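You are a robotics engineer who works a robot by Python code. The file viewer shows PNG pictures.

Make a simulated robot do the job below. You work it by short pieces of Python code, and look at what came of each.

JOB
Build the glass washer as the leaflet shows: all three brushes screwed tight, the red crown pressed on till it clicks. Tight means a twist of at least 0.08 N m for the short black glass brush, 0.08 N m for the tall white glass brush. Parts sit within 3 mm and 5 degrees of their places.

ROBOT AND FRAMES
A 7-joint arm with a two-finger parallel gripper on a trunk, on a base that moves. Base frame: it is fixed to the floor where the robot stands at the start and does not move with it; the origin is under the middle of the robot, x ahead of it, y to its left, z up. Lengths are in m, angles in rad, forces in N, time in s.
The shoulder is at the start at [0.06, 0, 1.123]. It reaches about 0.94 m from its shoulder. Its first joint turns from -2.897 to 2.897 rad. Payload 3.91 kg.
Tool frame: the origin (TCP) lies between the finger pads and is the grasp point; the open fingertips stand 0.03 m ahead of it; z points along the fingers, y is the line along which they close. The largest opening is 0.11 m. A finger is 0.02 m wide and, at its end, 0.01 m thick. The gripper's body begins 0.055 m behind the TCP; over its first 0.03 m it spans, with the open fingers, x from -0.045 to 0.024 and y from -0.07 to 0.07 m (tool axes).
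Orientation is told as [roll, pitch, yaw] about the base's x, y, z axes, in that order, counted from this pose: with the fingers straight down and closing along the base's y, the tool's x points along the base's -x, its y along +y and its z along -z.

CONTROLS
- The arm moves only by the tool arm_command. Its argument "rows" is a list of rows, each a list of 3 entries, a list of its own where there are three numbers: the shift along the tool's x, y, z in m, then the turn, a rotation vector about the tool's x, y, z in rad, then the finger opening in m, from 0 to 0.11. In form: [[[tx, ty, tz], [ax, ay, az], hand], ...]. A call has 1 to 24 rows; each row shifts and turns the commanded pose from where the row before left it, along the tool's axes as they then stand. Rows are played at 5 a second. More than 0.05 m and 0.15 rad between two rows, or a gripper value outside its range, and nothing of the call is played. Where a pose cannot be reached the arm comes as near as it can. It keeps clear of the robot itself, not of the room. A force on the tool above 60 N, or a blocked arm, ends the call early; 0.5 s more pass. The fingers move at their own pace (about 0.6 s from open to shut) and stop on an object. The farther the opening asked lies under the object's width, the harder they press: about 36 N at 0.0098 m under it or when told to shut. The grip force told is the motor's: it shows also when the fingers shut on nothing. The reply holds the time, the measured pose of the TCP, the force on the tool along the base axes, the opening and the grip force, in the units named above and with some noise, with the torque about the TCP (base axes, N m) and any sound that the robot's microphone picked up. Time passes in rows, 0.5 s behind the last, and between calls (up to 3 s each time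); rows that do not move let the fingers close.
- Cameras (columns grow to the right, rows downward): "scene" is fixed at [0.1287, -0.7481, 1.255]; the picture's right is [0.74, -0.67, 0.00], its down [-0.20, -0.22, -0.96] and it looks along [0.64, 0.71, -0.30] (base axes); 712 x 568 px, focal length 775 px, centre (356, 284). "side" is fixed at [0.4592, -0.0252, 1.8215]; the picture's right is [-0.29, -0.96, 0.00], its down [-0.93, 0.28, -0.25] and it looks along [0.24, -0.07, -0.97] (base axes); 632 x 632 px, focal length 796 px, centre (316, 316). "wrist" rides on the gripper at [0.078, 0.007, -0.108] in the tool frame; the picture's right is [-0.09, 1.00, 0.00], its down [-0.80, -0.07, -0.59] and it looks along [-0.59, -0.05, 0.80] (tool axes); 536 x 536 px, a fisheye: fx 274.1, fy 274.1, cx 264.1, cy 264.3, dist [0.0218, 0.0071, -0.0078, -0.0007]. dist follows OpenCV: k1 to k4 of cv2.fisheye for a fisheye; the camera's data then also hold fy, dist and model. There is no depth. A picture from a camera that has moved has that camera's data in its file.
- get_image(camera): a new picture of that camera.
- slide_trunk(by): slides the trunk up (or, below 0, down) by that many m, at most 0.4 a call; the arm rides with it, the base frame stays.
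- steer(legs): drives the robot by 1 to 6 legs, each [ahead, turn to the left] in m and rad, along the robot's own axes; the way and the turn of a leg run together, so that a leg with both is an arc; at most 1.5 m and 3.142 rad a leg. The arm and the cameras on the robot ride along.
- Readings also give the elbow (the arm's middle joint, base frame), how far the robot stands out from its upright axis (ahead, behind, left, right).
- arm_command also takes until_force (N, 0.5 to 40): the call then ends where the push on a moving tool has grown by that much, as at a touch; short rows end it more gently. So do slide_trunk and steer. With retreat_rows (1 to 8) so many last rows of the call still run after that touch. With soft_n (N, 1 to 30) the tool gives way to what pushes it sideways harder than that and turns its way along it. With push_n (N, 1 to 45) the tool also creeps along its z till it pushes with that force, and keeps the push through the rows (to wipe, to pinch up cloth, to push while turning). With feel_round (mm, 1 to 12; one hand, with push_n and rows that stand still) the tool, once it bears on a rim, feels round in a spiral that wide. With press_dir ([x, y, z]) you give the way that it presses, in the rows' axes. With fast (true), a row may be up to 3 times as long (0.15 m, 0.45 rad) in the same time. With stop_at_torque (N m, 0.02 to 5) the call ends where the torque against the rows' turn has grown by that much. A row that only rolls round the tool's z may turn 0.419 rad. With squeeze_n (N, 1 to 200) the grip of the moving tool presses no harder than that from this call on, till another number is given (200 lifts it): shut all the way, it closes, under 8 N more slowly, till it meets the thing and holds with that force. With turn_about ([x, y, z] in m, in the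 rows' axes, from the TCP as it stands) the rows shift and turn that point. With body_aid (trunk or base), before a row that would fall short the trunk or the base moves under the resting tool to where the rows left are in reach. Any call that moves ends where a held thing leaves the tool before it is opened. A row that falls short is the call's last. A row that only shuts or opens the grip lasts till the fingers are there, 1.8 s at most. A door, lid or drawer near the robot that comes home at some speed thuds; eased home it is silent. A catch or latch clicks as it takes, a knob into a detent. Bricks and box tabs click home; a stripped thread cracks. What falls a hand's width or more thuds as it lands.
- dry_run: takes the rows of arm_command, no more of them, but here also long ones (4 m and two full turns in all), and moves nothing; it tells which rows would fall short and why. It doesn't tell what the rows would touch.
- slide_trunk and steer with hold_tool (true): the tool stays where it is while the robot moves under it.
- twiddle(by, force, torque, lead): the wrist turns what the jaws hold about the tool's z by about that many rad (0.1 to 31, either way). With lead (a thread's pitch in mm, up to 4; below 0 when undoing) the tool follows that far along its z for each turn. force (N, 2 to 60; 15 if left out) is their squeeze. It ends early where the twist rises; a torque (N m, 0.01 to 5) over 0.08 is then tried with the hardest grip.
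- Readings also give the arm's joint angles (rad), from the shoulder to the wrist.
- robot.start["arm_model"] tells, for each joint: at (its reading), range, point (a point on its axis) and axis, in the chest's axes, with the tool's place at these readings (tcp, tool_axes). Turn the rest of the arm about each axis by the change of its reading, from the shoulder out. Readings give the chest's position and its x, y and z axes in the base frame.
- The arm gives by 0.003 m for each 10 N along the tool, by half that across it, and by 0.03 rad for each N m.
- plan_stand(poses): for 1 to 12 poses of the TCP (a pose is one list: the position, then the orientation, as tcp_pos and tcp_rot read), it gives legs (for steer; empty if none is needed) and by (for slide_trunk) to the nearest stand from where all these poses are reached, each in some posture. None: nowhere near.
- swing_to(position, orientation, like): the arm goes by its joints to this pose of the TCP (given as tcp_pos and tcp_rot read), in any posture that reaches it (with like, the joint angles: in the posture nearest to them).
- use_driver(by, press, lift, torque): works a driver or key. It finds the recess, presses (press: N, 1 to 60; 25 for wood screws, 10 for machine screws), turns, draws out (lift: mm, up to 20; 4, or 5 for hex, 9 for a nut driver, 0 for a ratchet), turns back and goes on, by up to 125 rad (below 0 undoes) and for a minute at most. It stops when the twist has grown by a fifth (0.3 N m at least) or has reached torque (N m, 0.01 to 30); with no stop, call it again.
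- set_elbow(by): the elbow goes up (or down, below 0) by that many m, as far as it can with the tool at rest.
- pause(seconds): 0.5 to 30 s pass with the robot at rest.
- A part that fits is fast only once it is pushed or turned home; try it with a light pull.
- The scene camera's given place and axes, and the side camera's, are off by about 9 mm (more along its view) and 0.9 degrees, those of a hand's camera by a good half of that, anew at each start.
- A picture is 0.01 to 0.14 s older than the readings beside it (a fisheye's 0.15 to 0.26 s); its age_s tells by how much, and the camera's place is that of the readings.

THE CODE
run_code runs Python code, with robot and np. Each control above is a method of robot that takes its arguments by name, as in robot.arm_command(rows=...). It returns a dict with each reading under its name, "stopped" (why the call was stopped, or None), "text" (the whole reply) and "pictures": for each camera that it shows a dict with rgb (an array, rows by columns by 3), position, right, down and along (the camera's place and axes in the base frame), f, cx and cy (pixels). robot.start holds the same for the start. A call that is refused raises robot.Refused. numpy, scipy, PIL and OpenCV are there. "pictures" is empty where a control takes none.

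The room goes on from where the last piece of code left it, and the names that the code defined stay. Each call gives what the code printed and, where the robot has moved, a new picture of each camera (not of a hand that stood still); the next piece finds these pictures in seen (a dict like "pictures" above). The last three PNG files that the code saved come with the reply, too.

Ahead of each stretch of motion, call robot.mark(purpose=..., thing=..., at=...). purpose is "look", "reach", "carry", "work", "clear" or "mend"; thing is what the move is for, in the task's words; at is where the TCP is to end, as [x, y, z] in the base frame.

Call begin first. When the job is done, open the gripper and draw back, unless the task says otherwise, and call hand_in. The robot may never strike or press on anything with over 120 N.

Request:
begin()

```text
The code runs in /workdir/runs/start0.
t: 0.0
tcp_pos: [0.3773, -0.1651, 1.1796]
tcp_rot: [-0.001, 0.002, 0.001]
contact_force: [0.3, 0.3, -0.5]
moment: [0.0, 0.02, -0.01]
width: 0.1102
gripper_force: 0.1
joint angles: [0.349, -0.03, -0.129, 2.054, -0.003, 1.117, -0.476]
elbow: [0.0825, -0.0119, 1.5038]
trunk travel left (down, up): [-0.568, 0.042]
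robot x, y, heading: [0.0038, -0.0027, -0.002]
stands out: [0.431, 0.25, 0.258, 0.258]
chest position: [0.0003, 0.0009, 1.1229]
chest axes: [[1.0, 0.0, 0.0], [0.0, 1.0, 0.0], [0.0, 0.0, 1.0]]
at 0 s; pictures: scene, wrist, side
```

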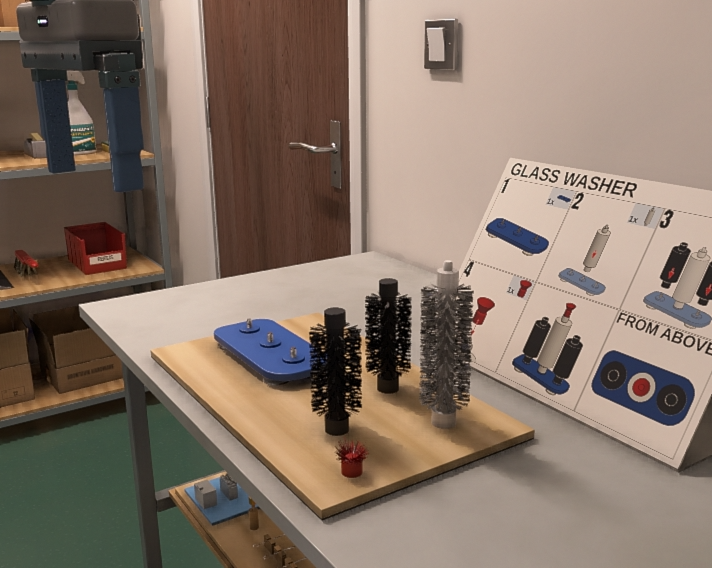

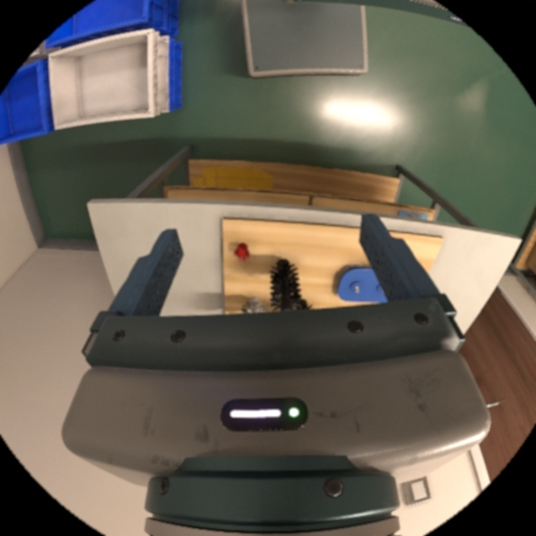

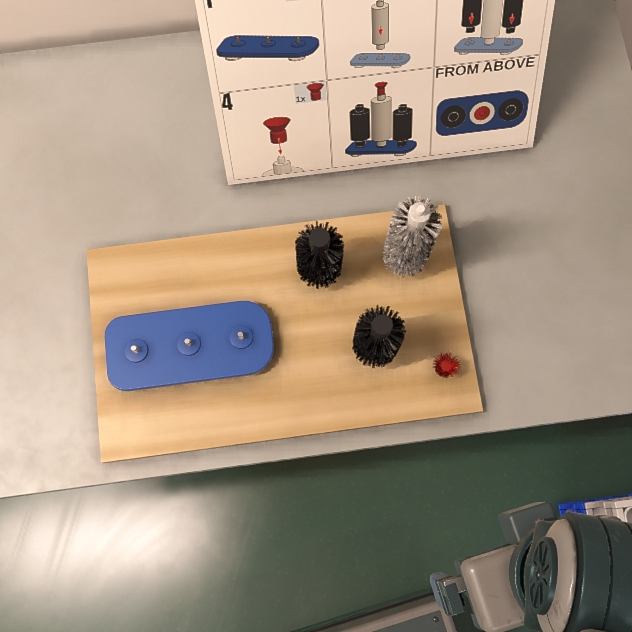

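```python
from PIL import Image
import cv2, json
S=robot.start
print(S.keys())
for k,v in S['pictures'].items():
    print(k,{a:b for a,b in v.items() if a!='rgb'})
print(S['arm_model'])
def crop(p,box,s,name):
    im=Image.fromarray(p['rgb']).crop(box); im=im.resize((im.width*s,im.height*s),Image.BICUBIC); im.save(name)
P0=S['pictures']
crop(P0['scene'],(440,140,712,480),4,'a.png')
crop(P0['scene'],(190,240,500,500),4,'b.png')
crop(P0['side'],(180,0,570,200),4,'c.png')
```

```text
dict_keys(['stopped', 'text', 't', 'tcp_pos', 'tcp_rot', 'contact_force', 'moment', 'width', 'gripper_force', 'joint angles', 'elbow', 'trunk travel left (down, up)', 'robot x, y, heading', 'stands out', 'chest position', 'chest axes', 'pictures', 'arm_model'])
scene {'position': array([ 0.1287, -0.7481,  1.255 ]), 'right': array([ 0.7404, -0.6721,  0.    ]), 'down': array([-0.1987, -0.2189, -0.9553]), 'along': array([ 0.6421,  0.7073, -0.2956]), 'f': 774.8, 'cx': 356.0, 'cy': 284.0, 'age_s': 0.042}
wrist {'position': array([ 0.2992, -0.1587,  1.2861]), 'right': array([8.830e-02, 9.961e-01, 2.000e-04]), 'down': array([ 0.8015, -0.0711,  0.5937]), 'along': array([ 0.5914, -0.0522, -0.8046]), 'f': 274.1, 'cx': 264.1, 'cy': 264.3, 'fy': 274.1, 'dist': array([ 0.0218,  0.0071, -0.0078, -0.0007]), 'model': 'fisheye', 'age_s': 0.189}
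side {'position': array([ 0.4592, -0.0252,  1.8215]), 'right': array([-0.2862, -0.9582,  0.    ]), 'down': array([-0.9287,  0.2774, -0.2462]), 'along': array([ 0.2359, -0.0705, -0.9692]), 'f': 796.4, 'cx': 316.0, 'cy': 316.0, 'age_s': 0.046}
{'at': [0.34889, -0.02985, -0.12863, 2.05443, -0.00419, 1.11684, -0.4756], 'range': [[-2.86234, 2.86234], [-1.46608, 2.05949], [-2.56563, 2.56563], [0.03491, 2.56563], [-2.86234, 2.86234], [-2.00713, 2.00713], [-3.00197, 3.00197]], 'point': [[0.06, 0.0, -0.1599], [0.06, 0.0, 0.0001], [0.0568, 0.0011, 0.114], [0.0829, -0.0135, 0.381], [0.187, -0.0674, 0.3659], [0.3771, -0.1653, 0.2615], [0.3771, -0.1653, 0.1915]], 'axis': [[0.0, 0.0, -1.0], [0.3418, 0.9398, 0.0], [-0.0281, 0.0102, 0.9996], [0.4596, 0.8881, 0.0039], [0.7989, -0.4115, -0.4386], [0.4579, 0.889, 0.0001], [0.0, 0.0001, -1.0]], 'slides': [False, False, False, False, False, False, False], 'tcp': [0.3771, -0.1653, 0.0565], 'tool_axes': [[-1.0, 0.0, 0.0], [0.0, 1.0, 0.0001], [0.0, 0.0001, -1.0]]}
at 0 s; pictures: a.png, b.png, c.png
```

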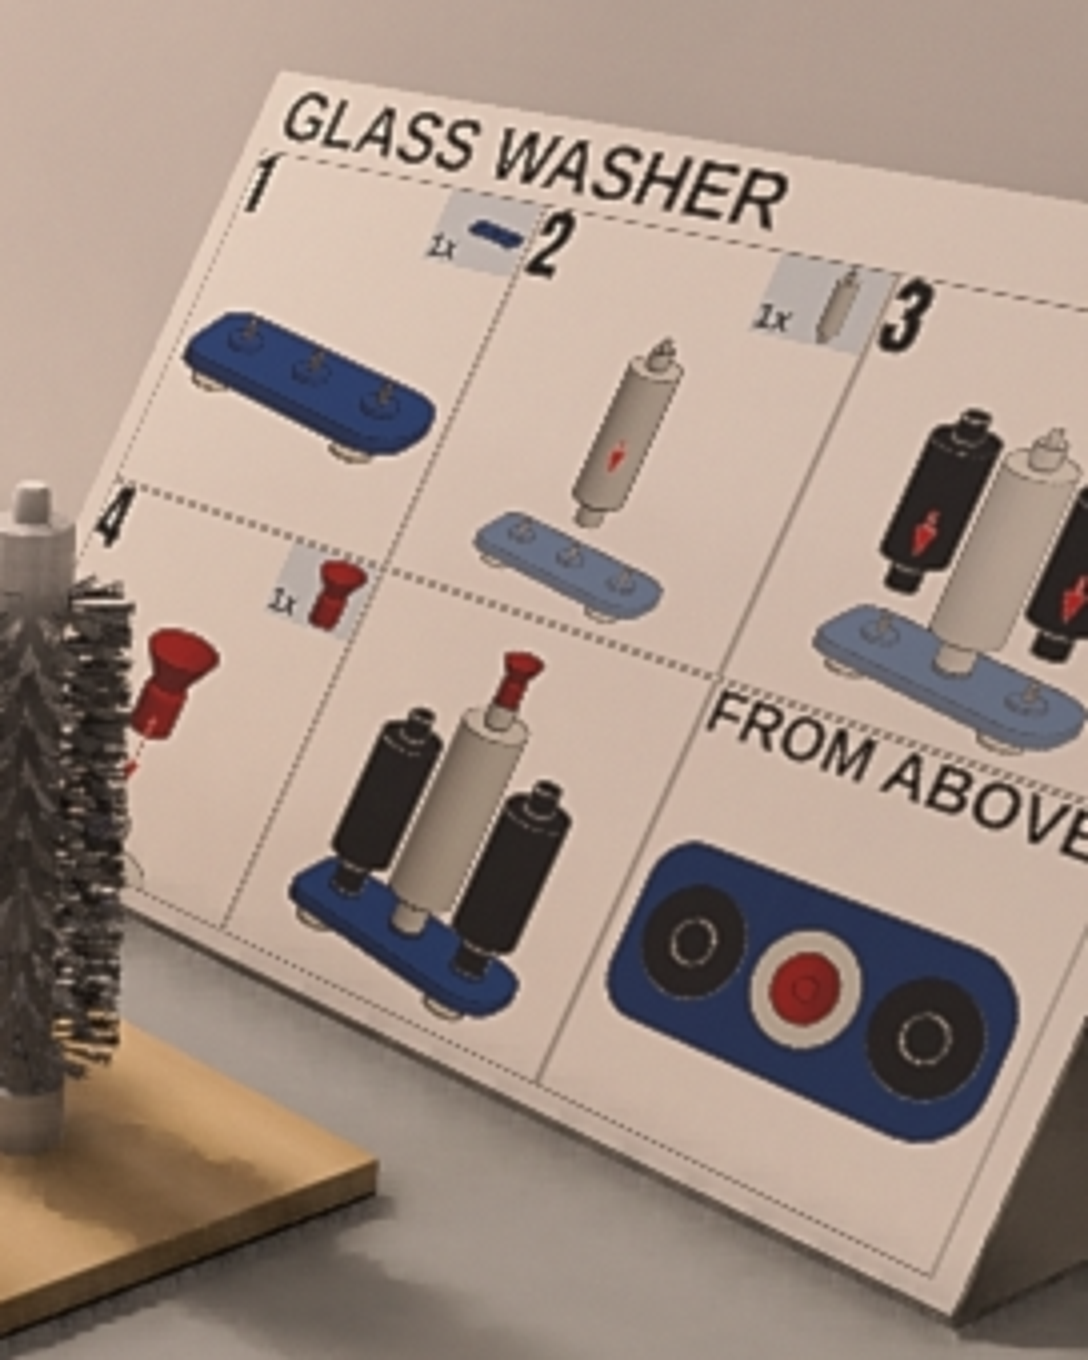

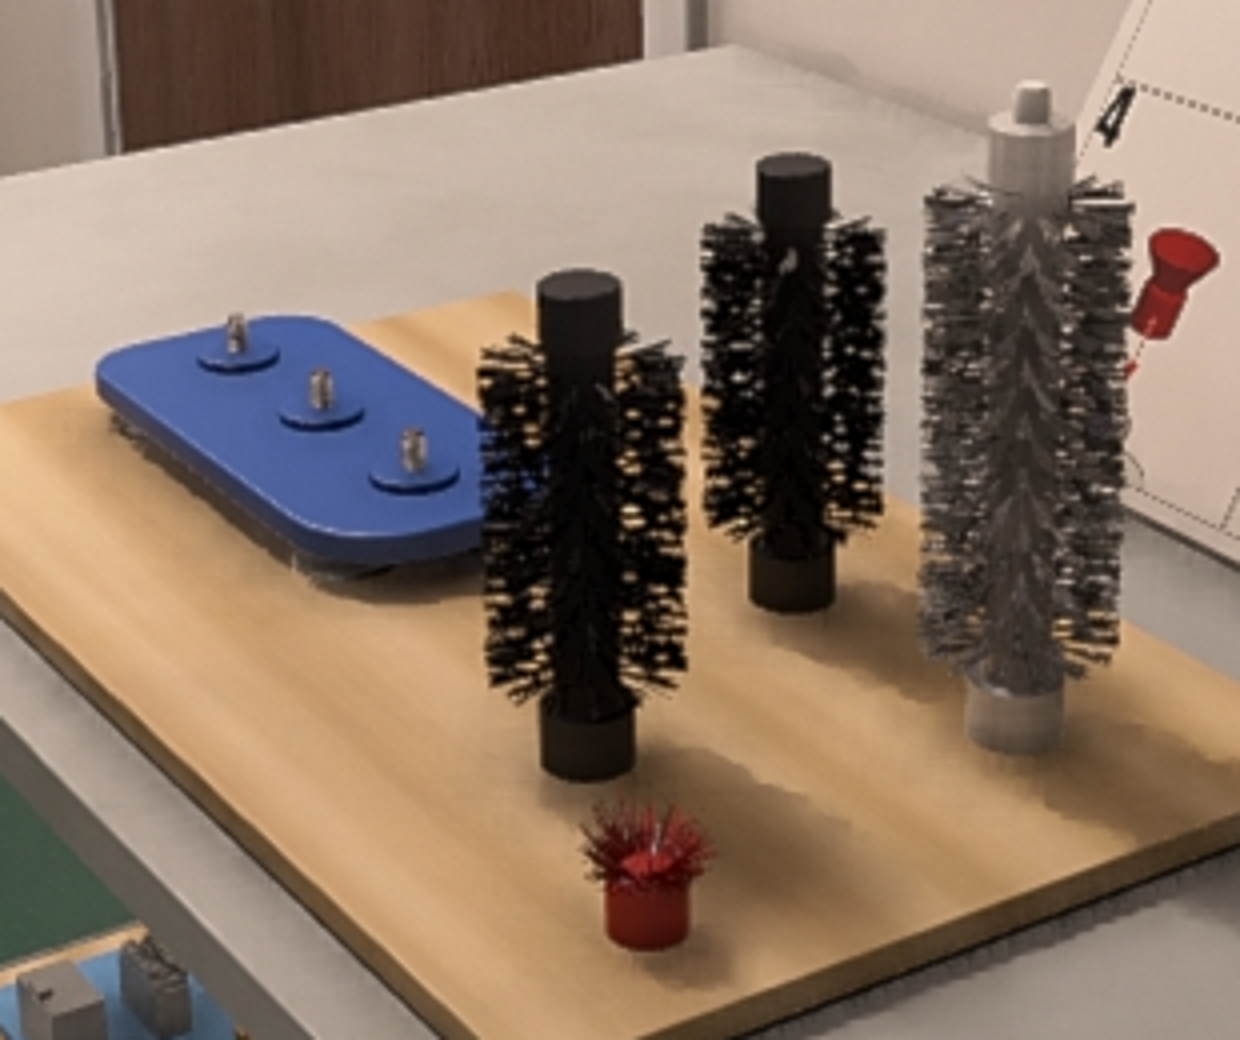

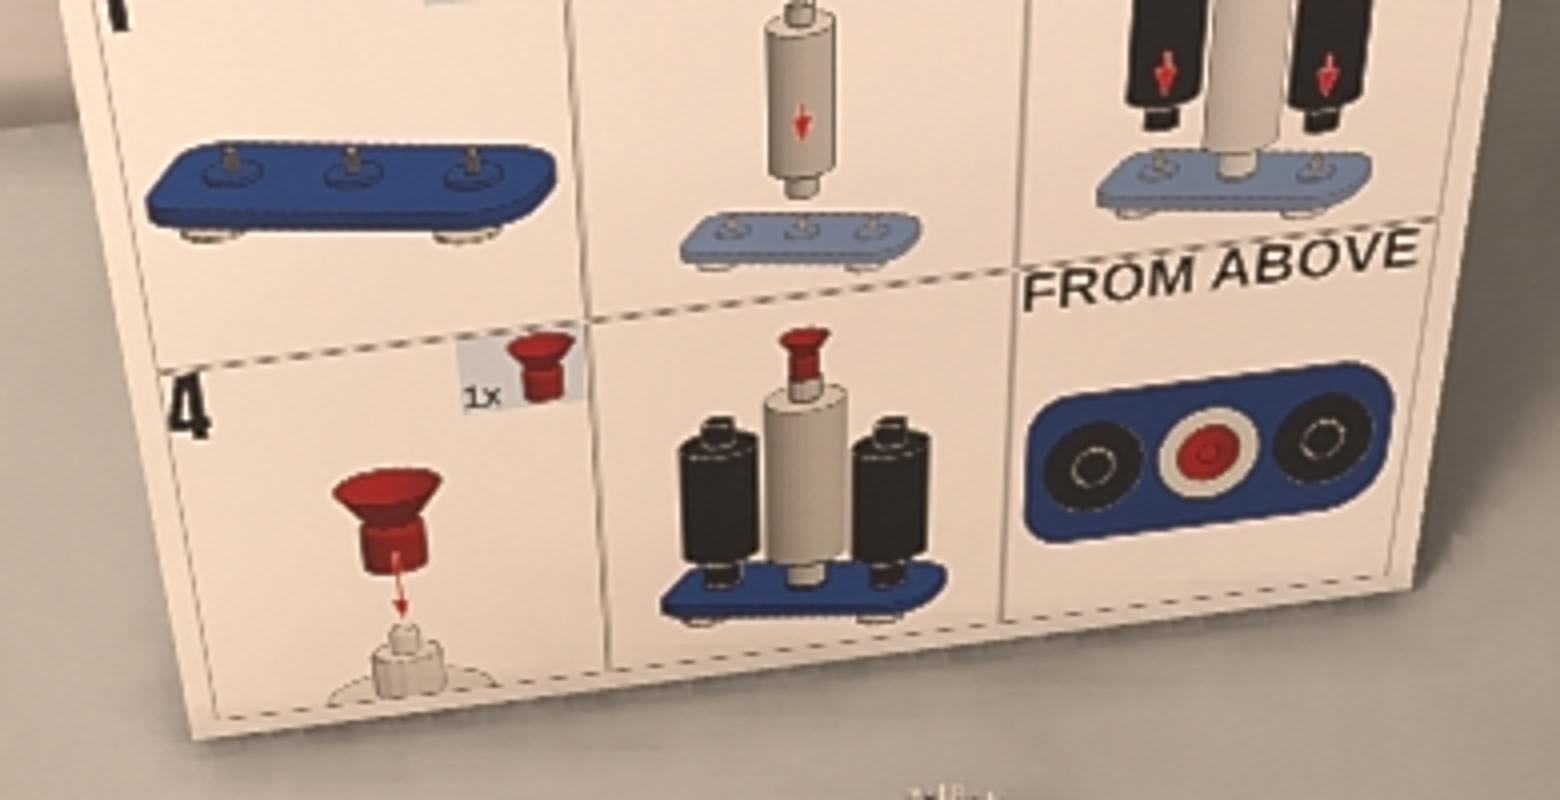

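```python
def grab(cam,n=6):
    ims=[]
    for i in range(n):
        r=robot.get_image(camera=cam); p=r['pictures'][cam]; ims.append(p['rgb'].astype(float))
    p=dict(p); p['rgb']=np.clip(np.mean(ims,0)+.5,0,255).astype(np.uint8); return p
A0={c:grab(c) for c in ['scene','side','wrist']}
from PIL import ImageDraw
def crop(p,box,s,name,step=10,gamma=1.0,pts=None):
    a=p['rgb']
    if gamma!=1: a=(255*(a/255.)**gamma).astype(np.uint8)
    im=Image.fromarray(a).crop(box); im=im.resize((im.width*s,im.height*s),Image.BICUBIC)
    d=ImageDraw.Draw(im)
    # coordinates: continuous, pixel i covers i..i+1
    for x in range((box[0]//step+1)*step,box[2],step):
        X=(x-box[0])*s; d.line([(X,0),(X,8)],fill=(0,255,0)); d.text((X-8,9),str(x),fill=(0,255,0))
    for y in range((box[1]//step+1)*step,box[3],step):
        Y=(y-box[1])*s; d.line([(0,Y),(8,Y)],fill=(0,255,0)); d.text((10,Y-5),str(y),fill=(0,255,0))
    if pts is not None:
        for u,v in pts:
            X=(u-box[0])*s;Y=(v-box[1])*s
            d.ellipse([X-1.5,Y-1.5,X+1.5,Y+1.5],fill=(0,255,0))
    im.save(name)
crop(A0['side'],(80,280,290,410),7,'a.png')
crop(A0['side'],(280,185,495,425),6,'b.png',gamma=.7)
crop(A0['scene'],(205,305,325,395),12,'c.png')
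```

```text
at 0 s; pictures: a.png, b.png, c.png
```

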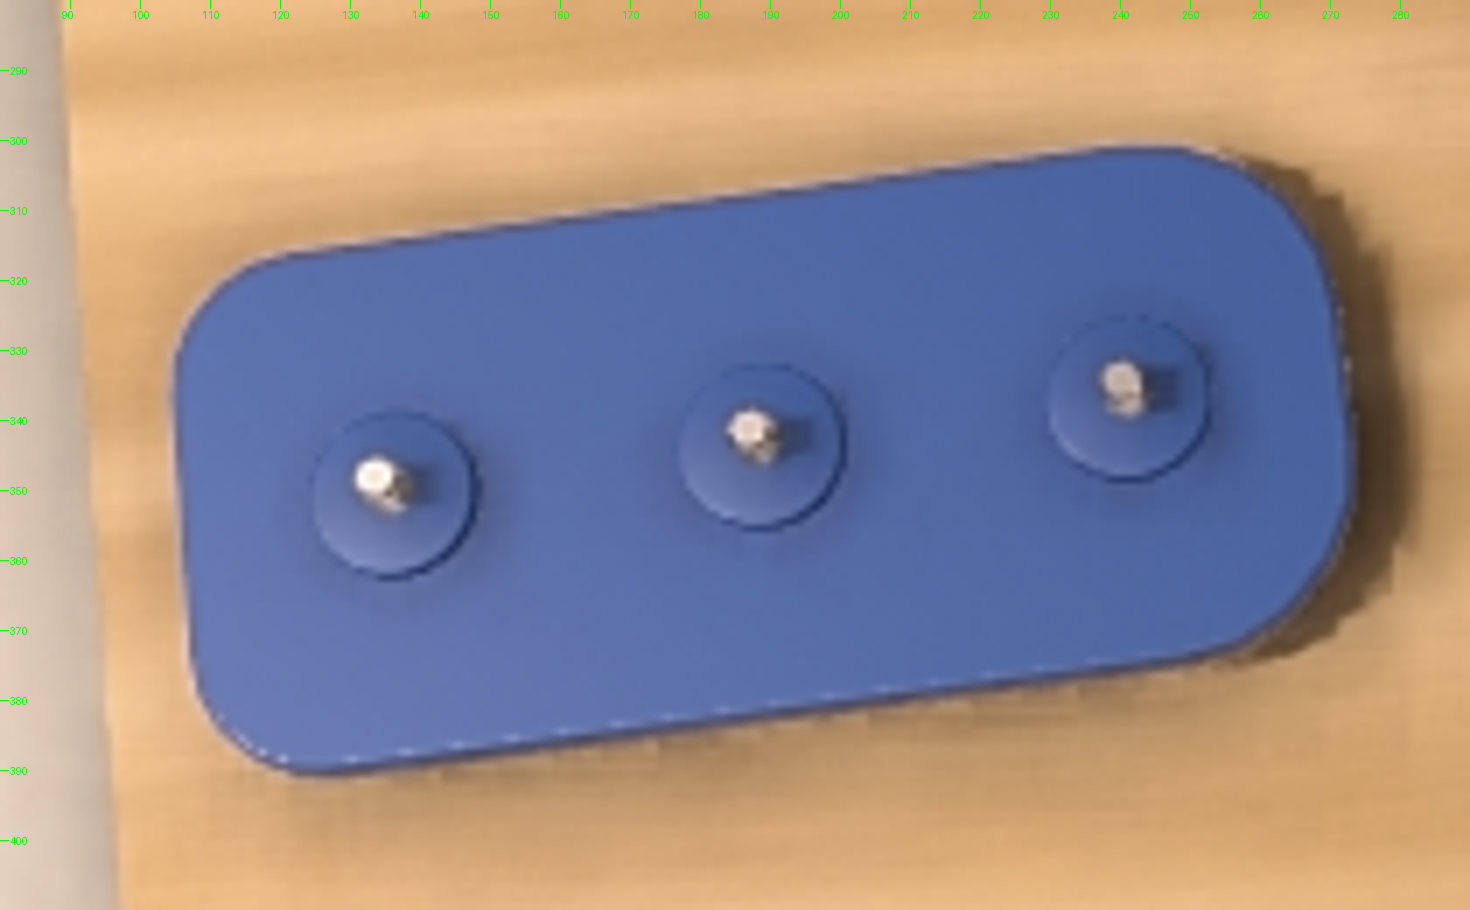

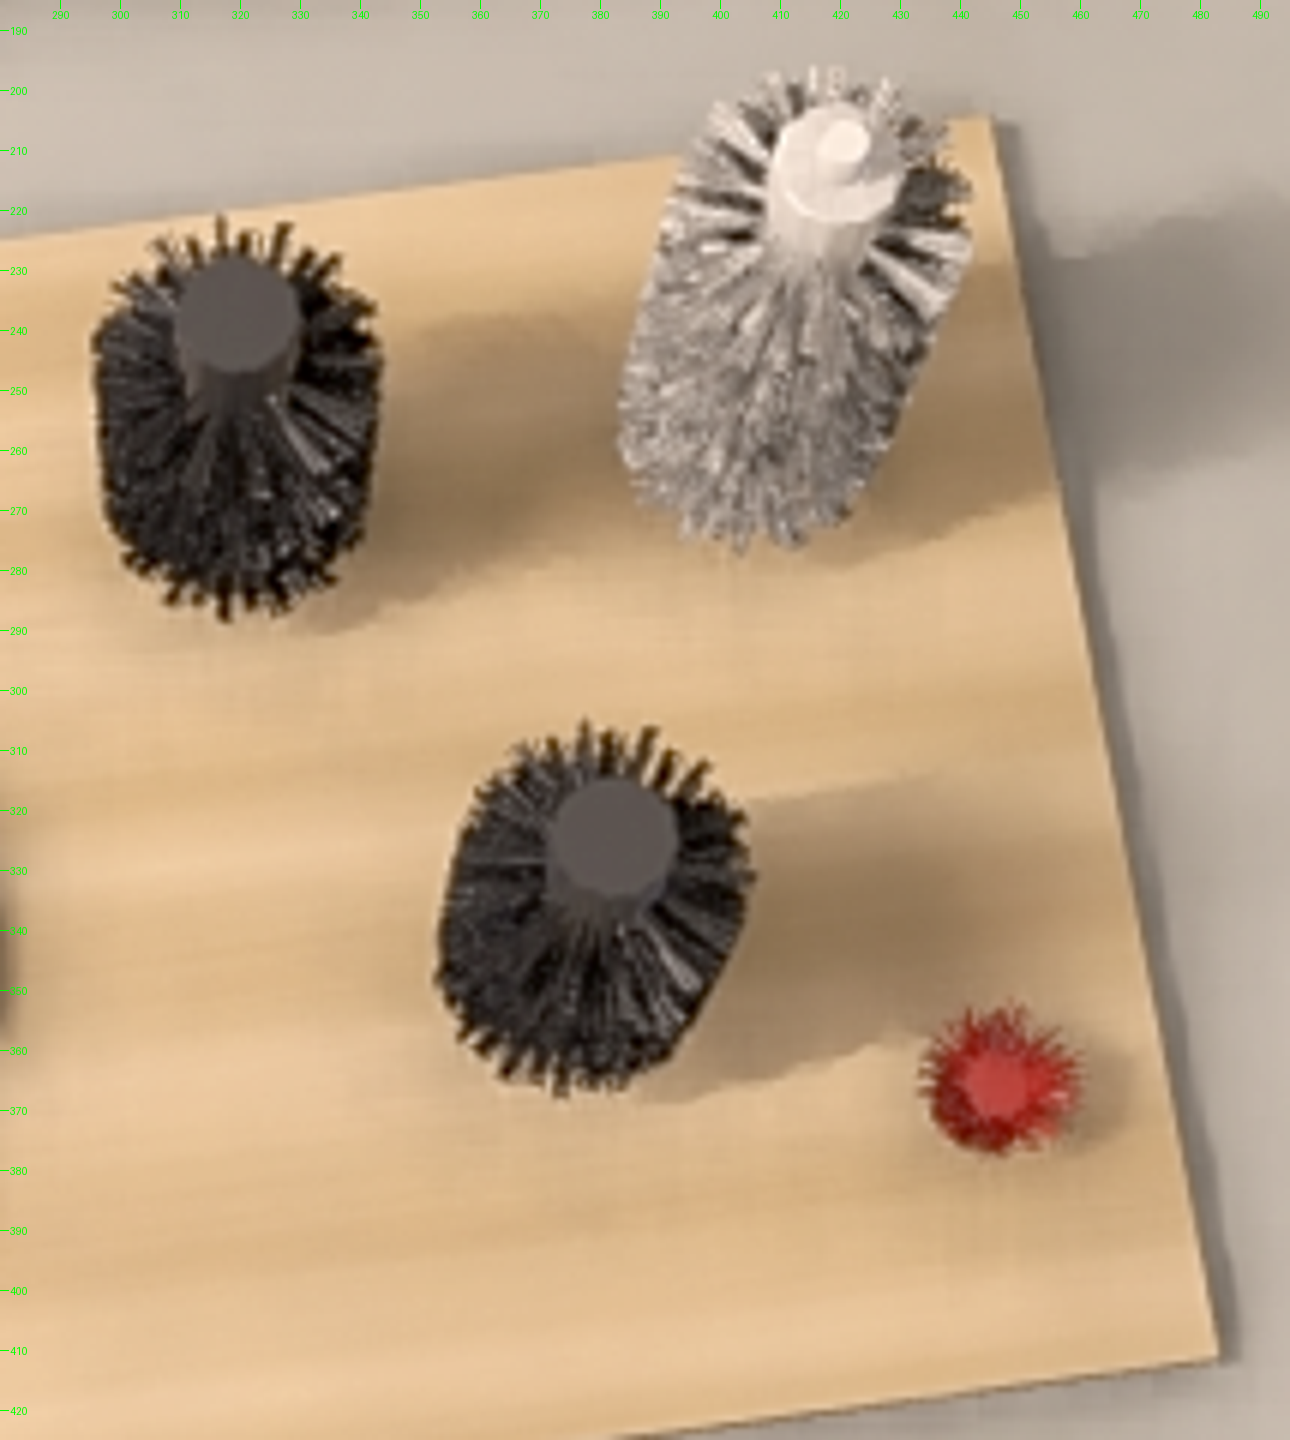

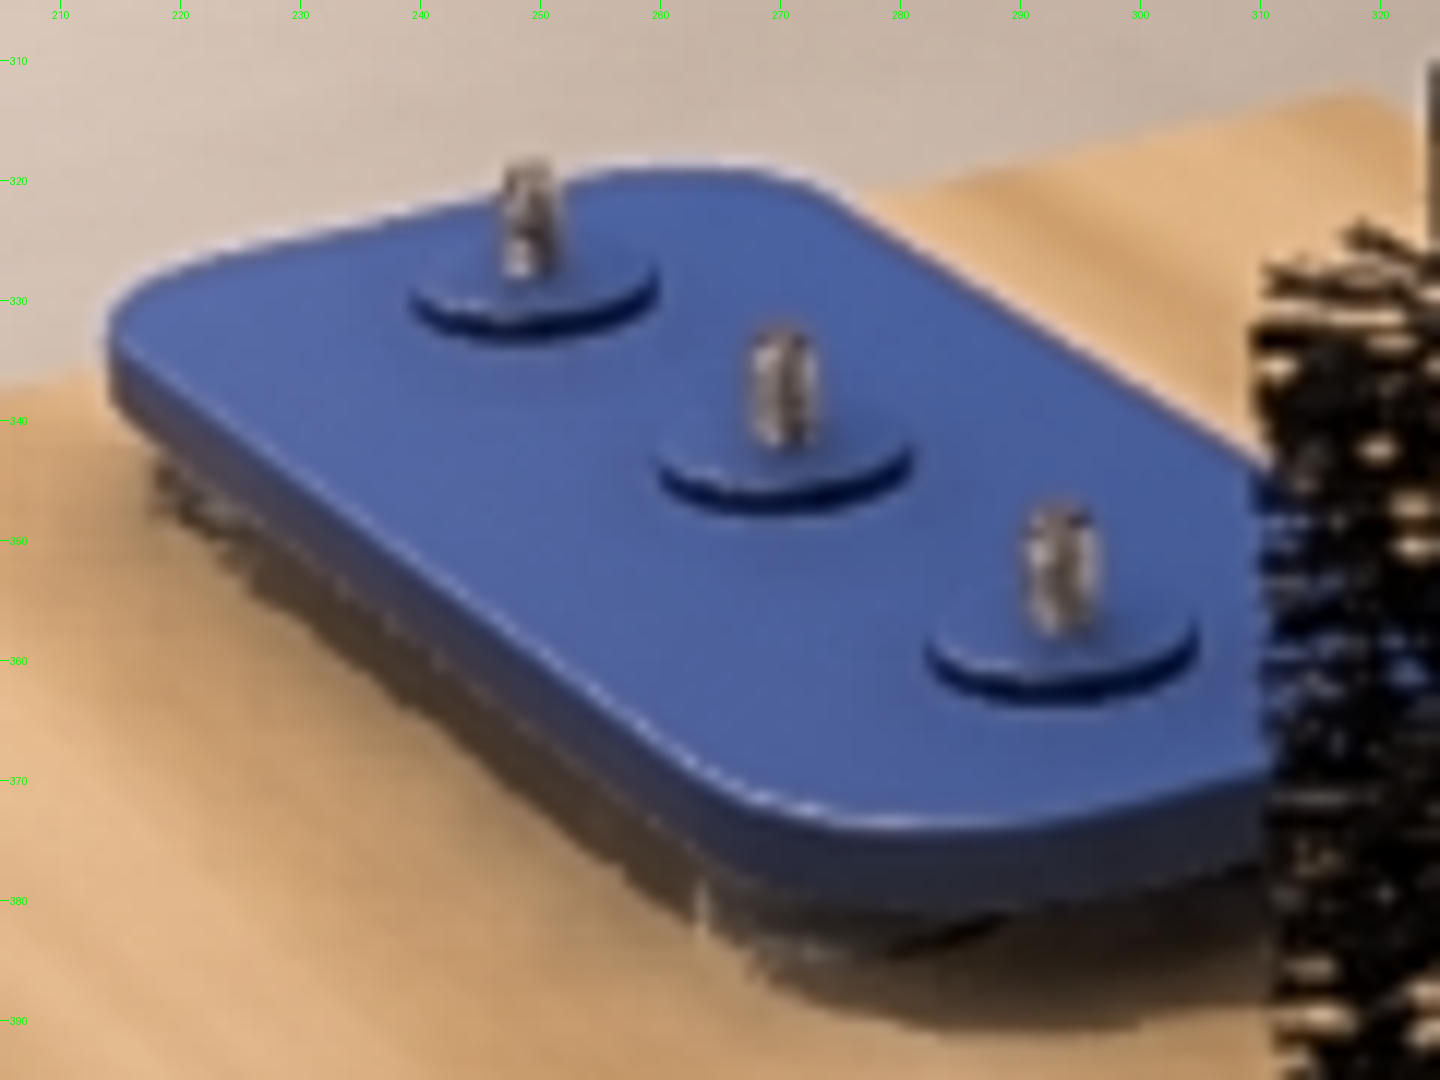

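```python
crop(A0['scene'],(310,250,480,345),9,'a.png',gamma=.7)
crop(A0['scene'],(300,370,545,530),6,'b.png',gamma=.7)
crop(A0['wrist'],(200,195,460,325),6,'c.png',gamma=.8)
```

```text
at 0 s; pictures: a.png, b.png, c.png
```

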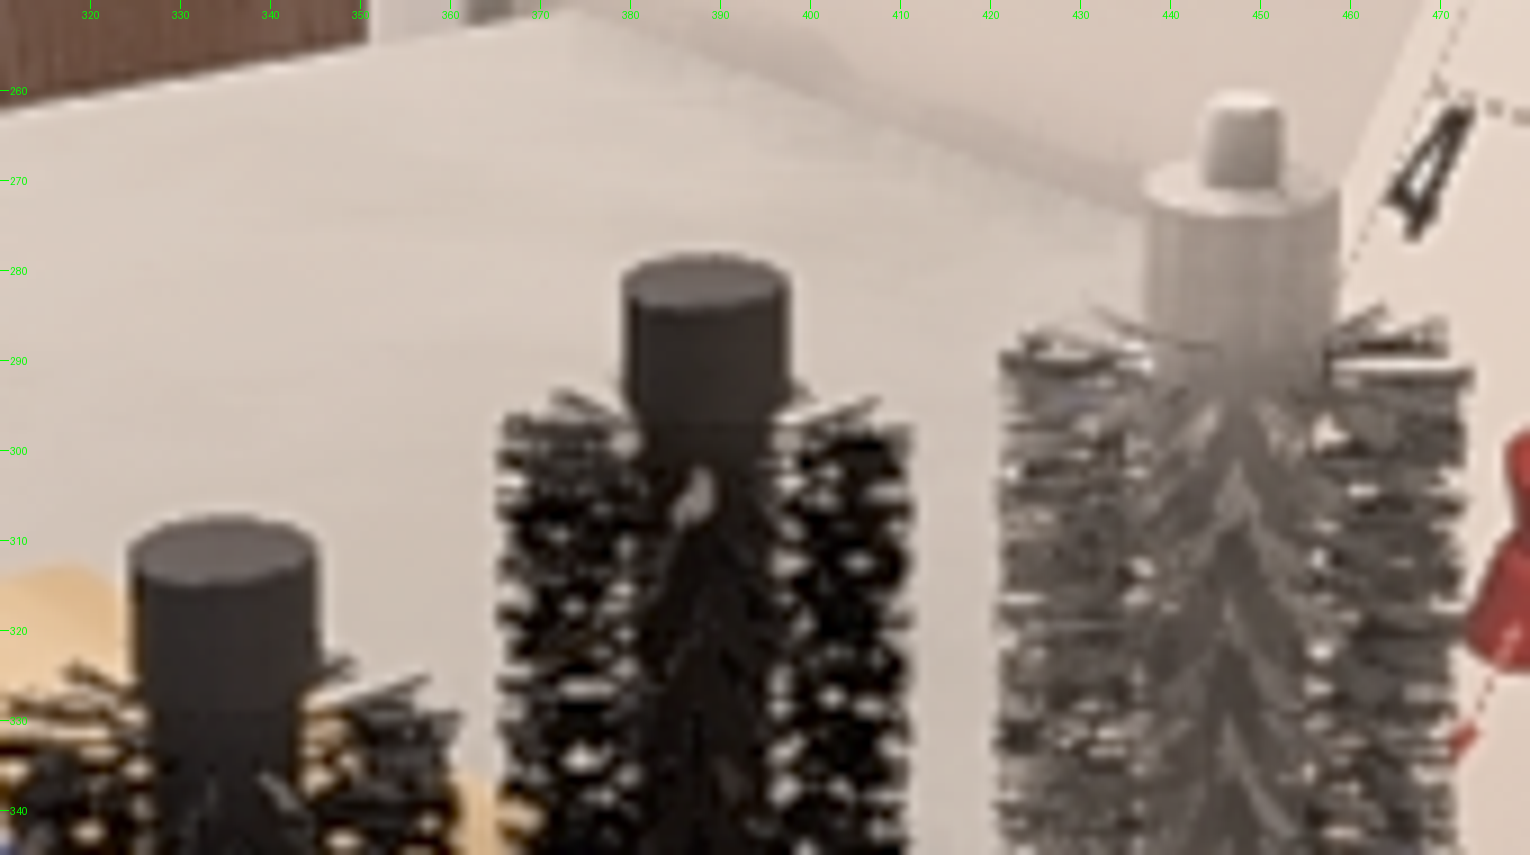

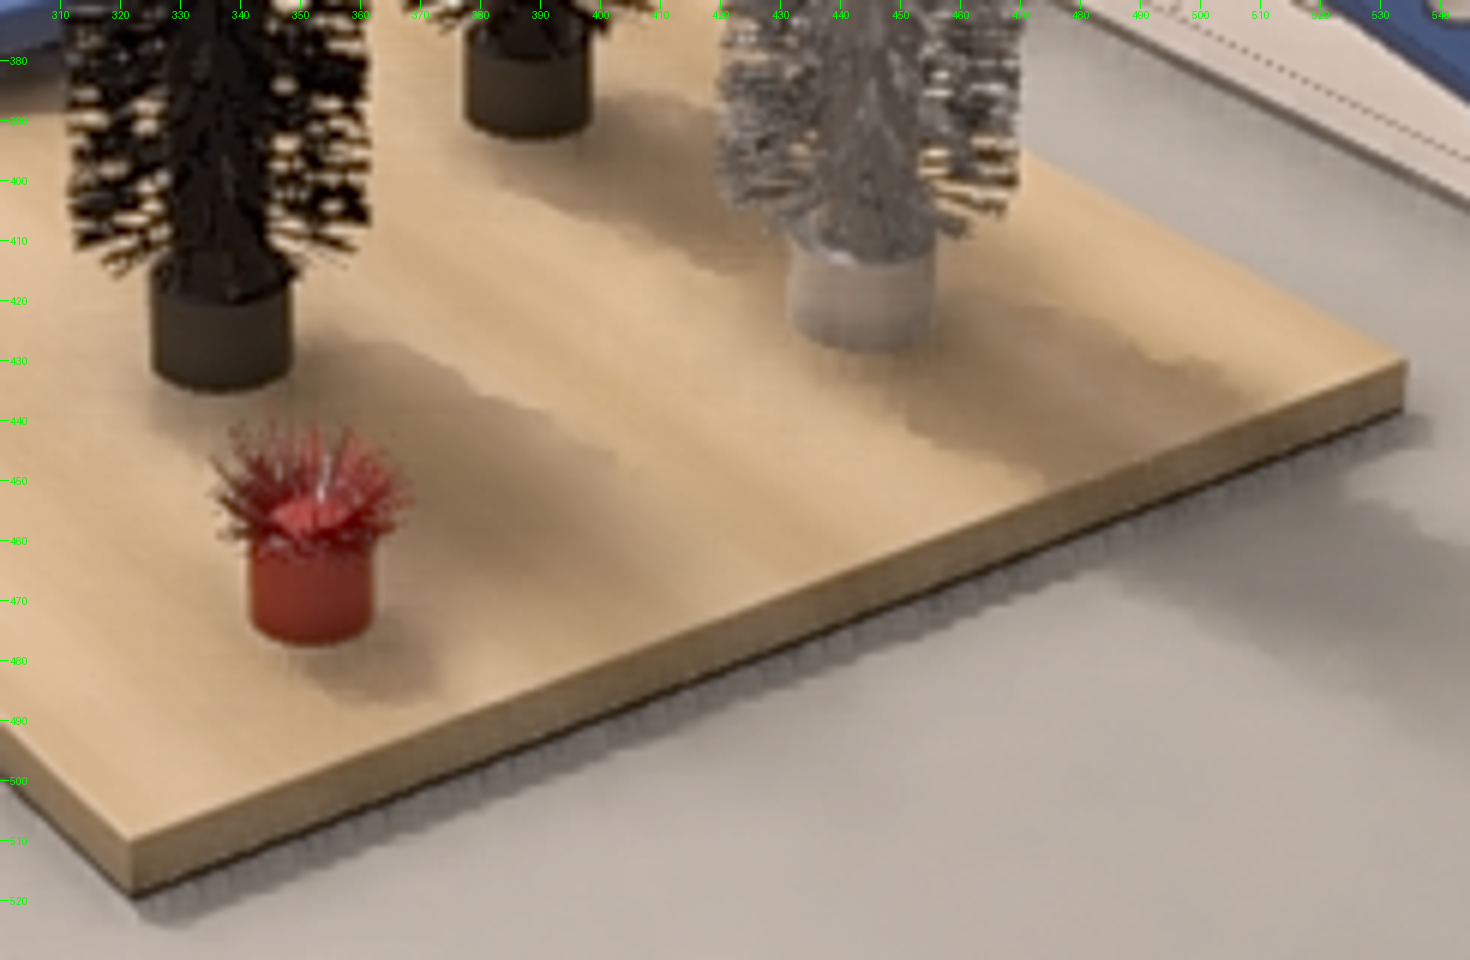

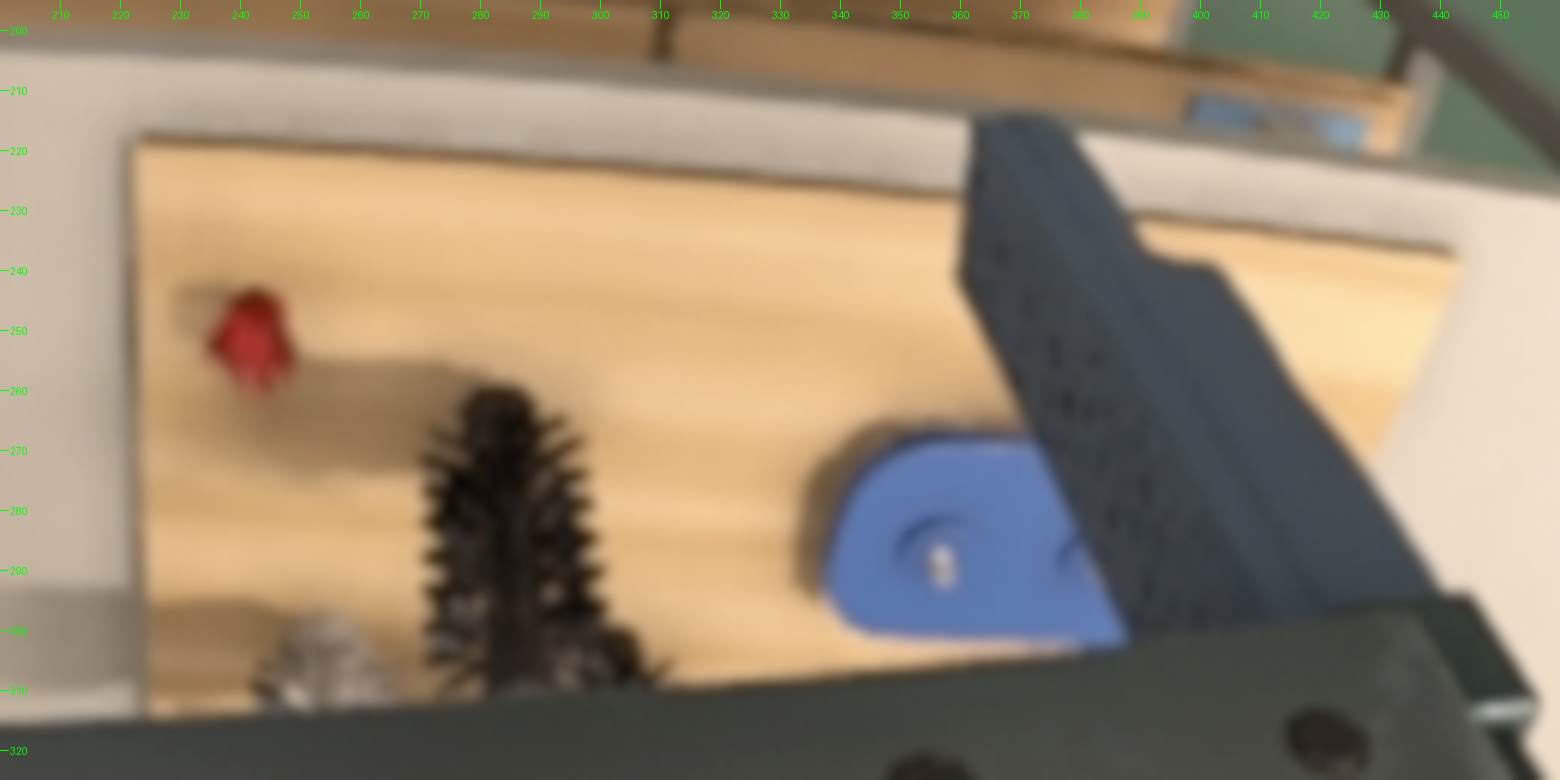

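```python
crop(A0['scene'],(0,0,180,210),6,'a.png',gamma=.7)
crop(A0['scene'],(65,240,385,380),5,'b.png',gamma=.9)
crop(A0['side'],(70,230,150,480),5,'c.png',gamma=.9)
```

```text
at 0 s; pictures: a.png, b.png, c.png
```

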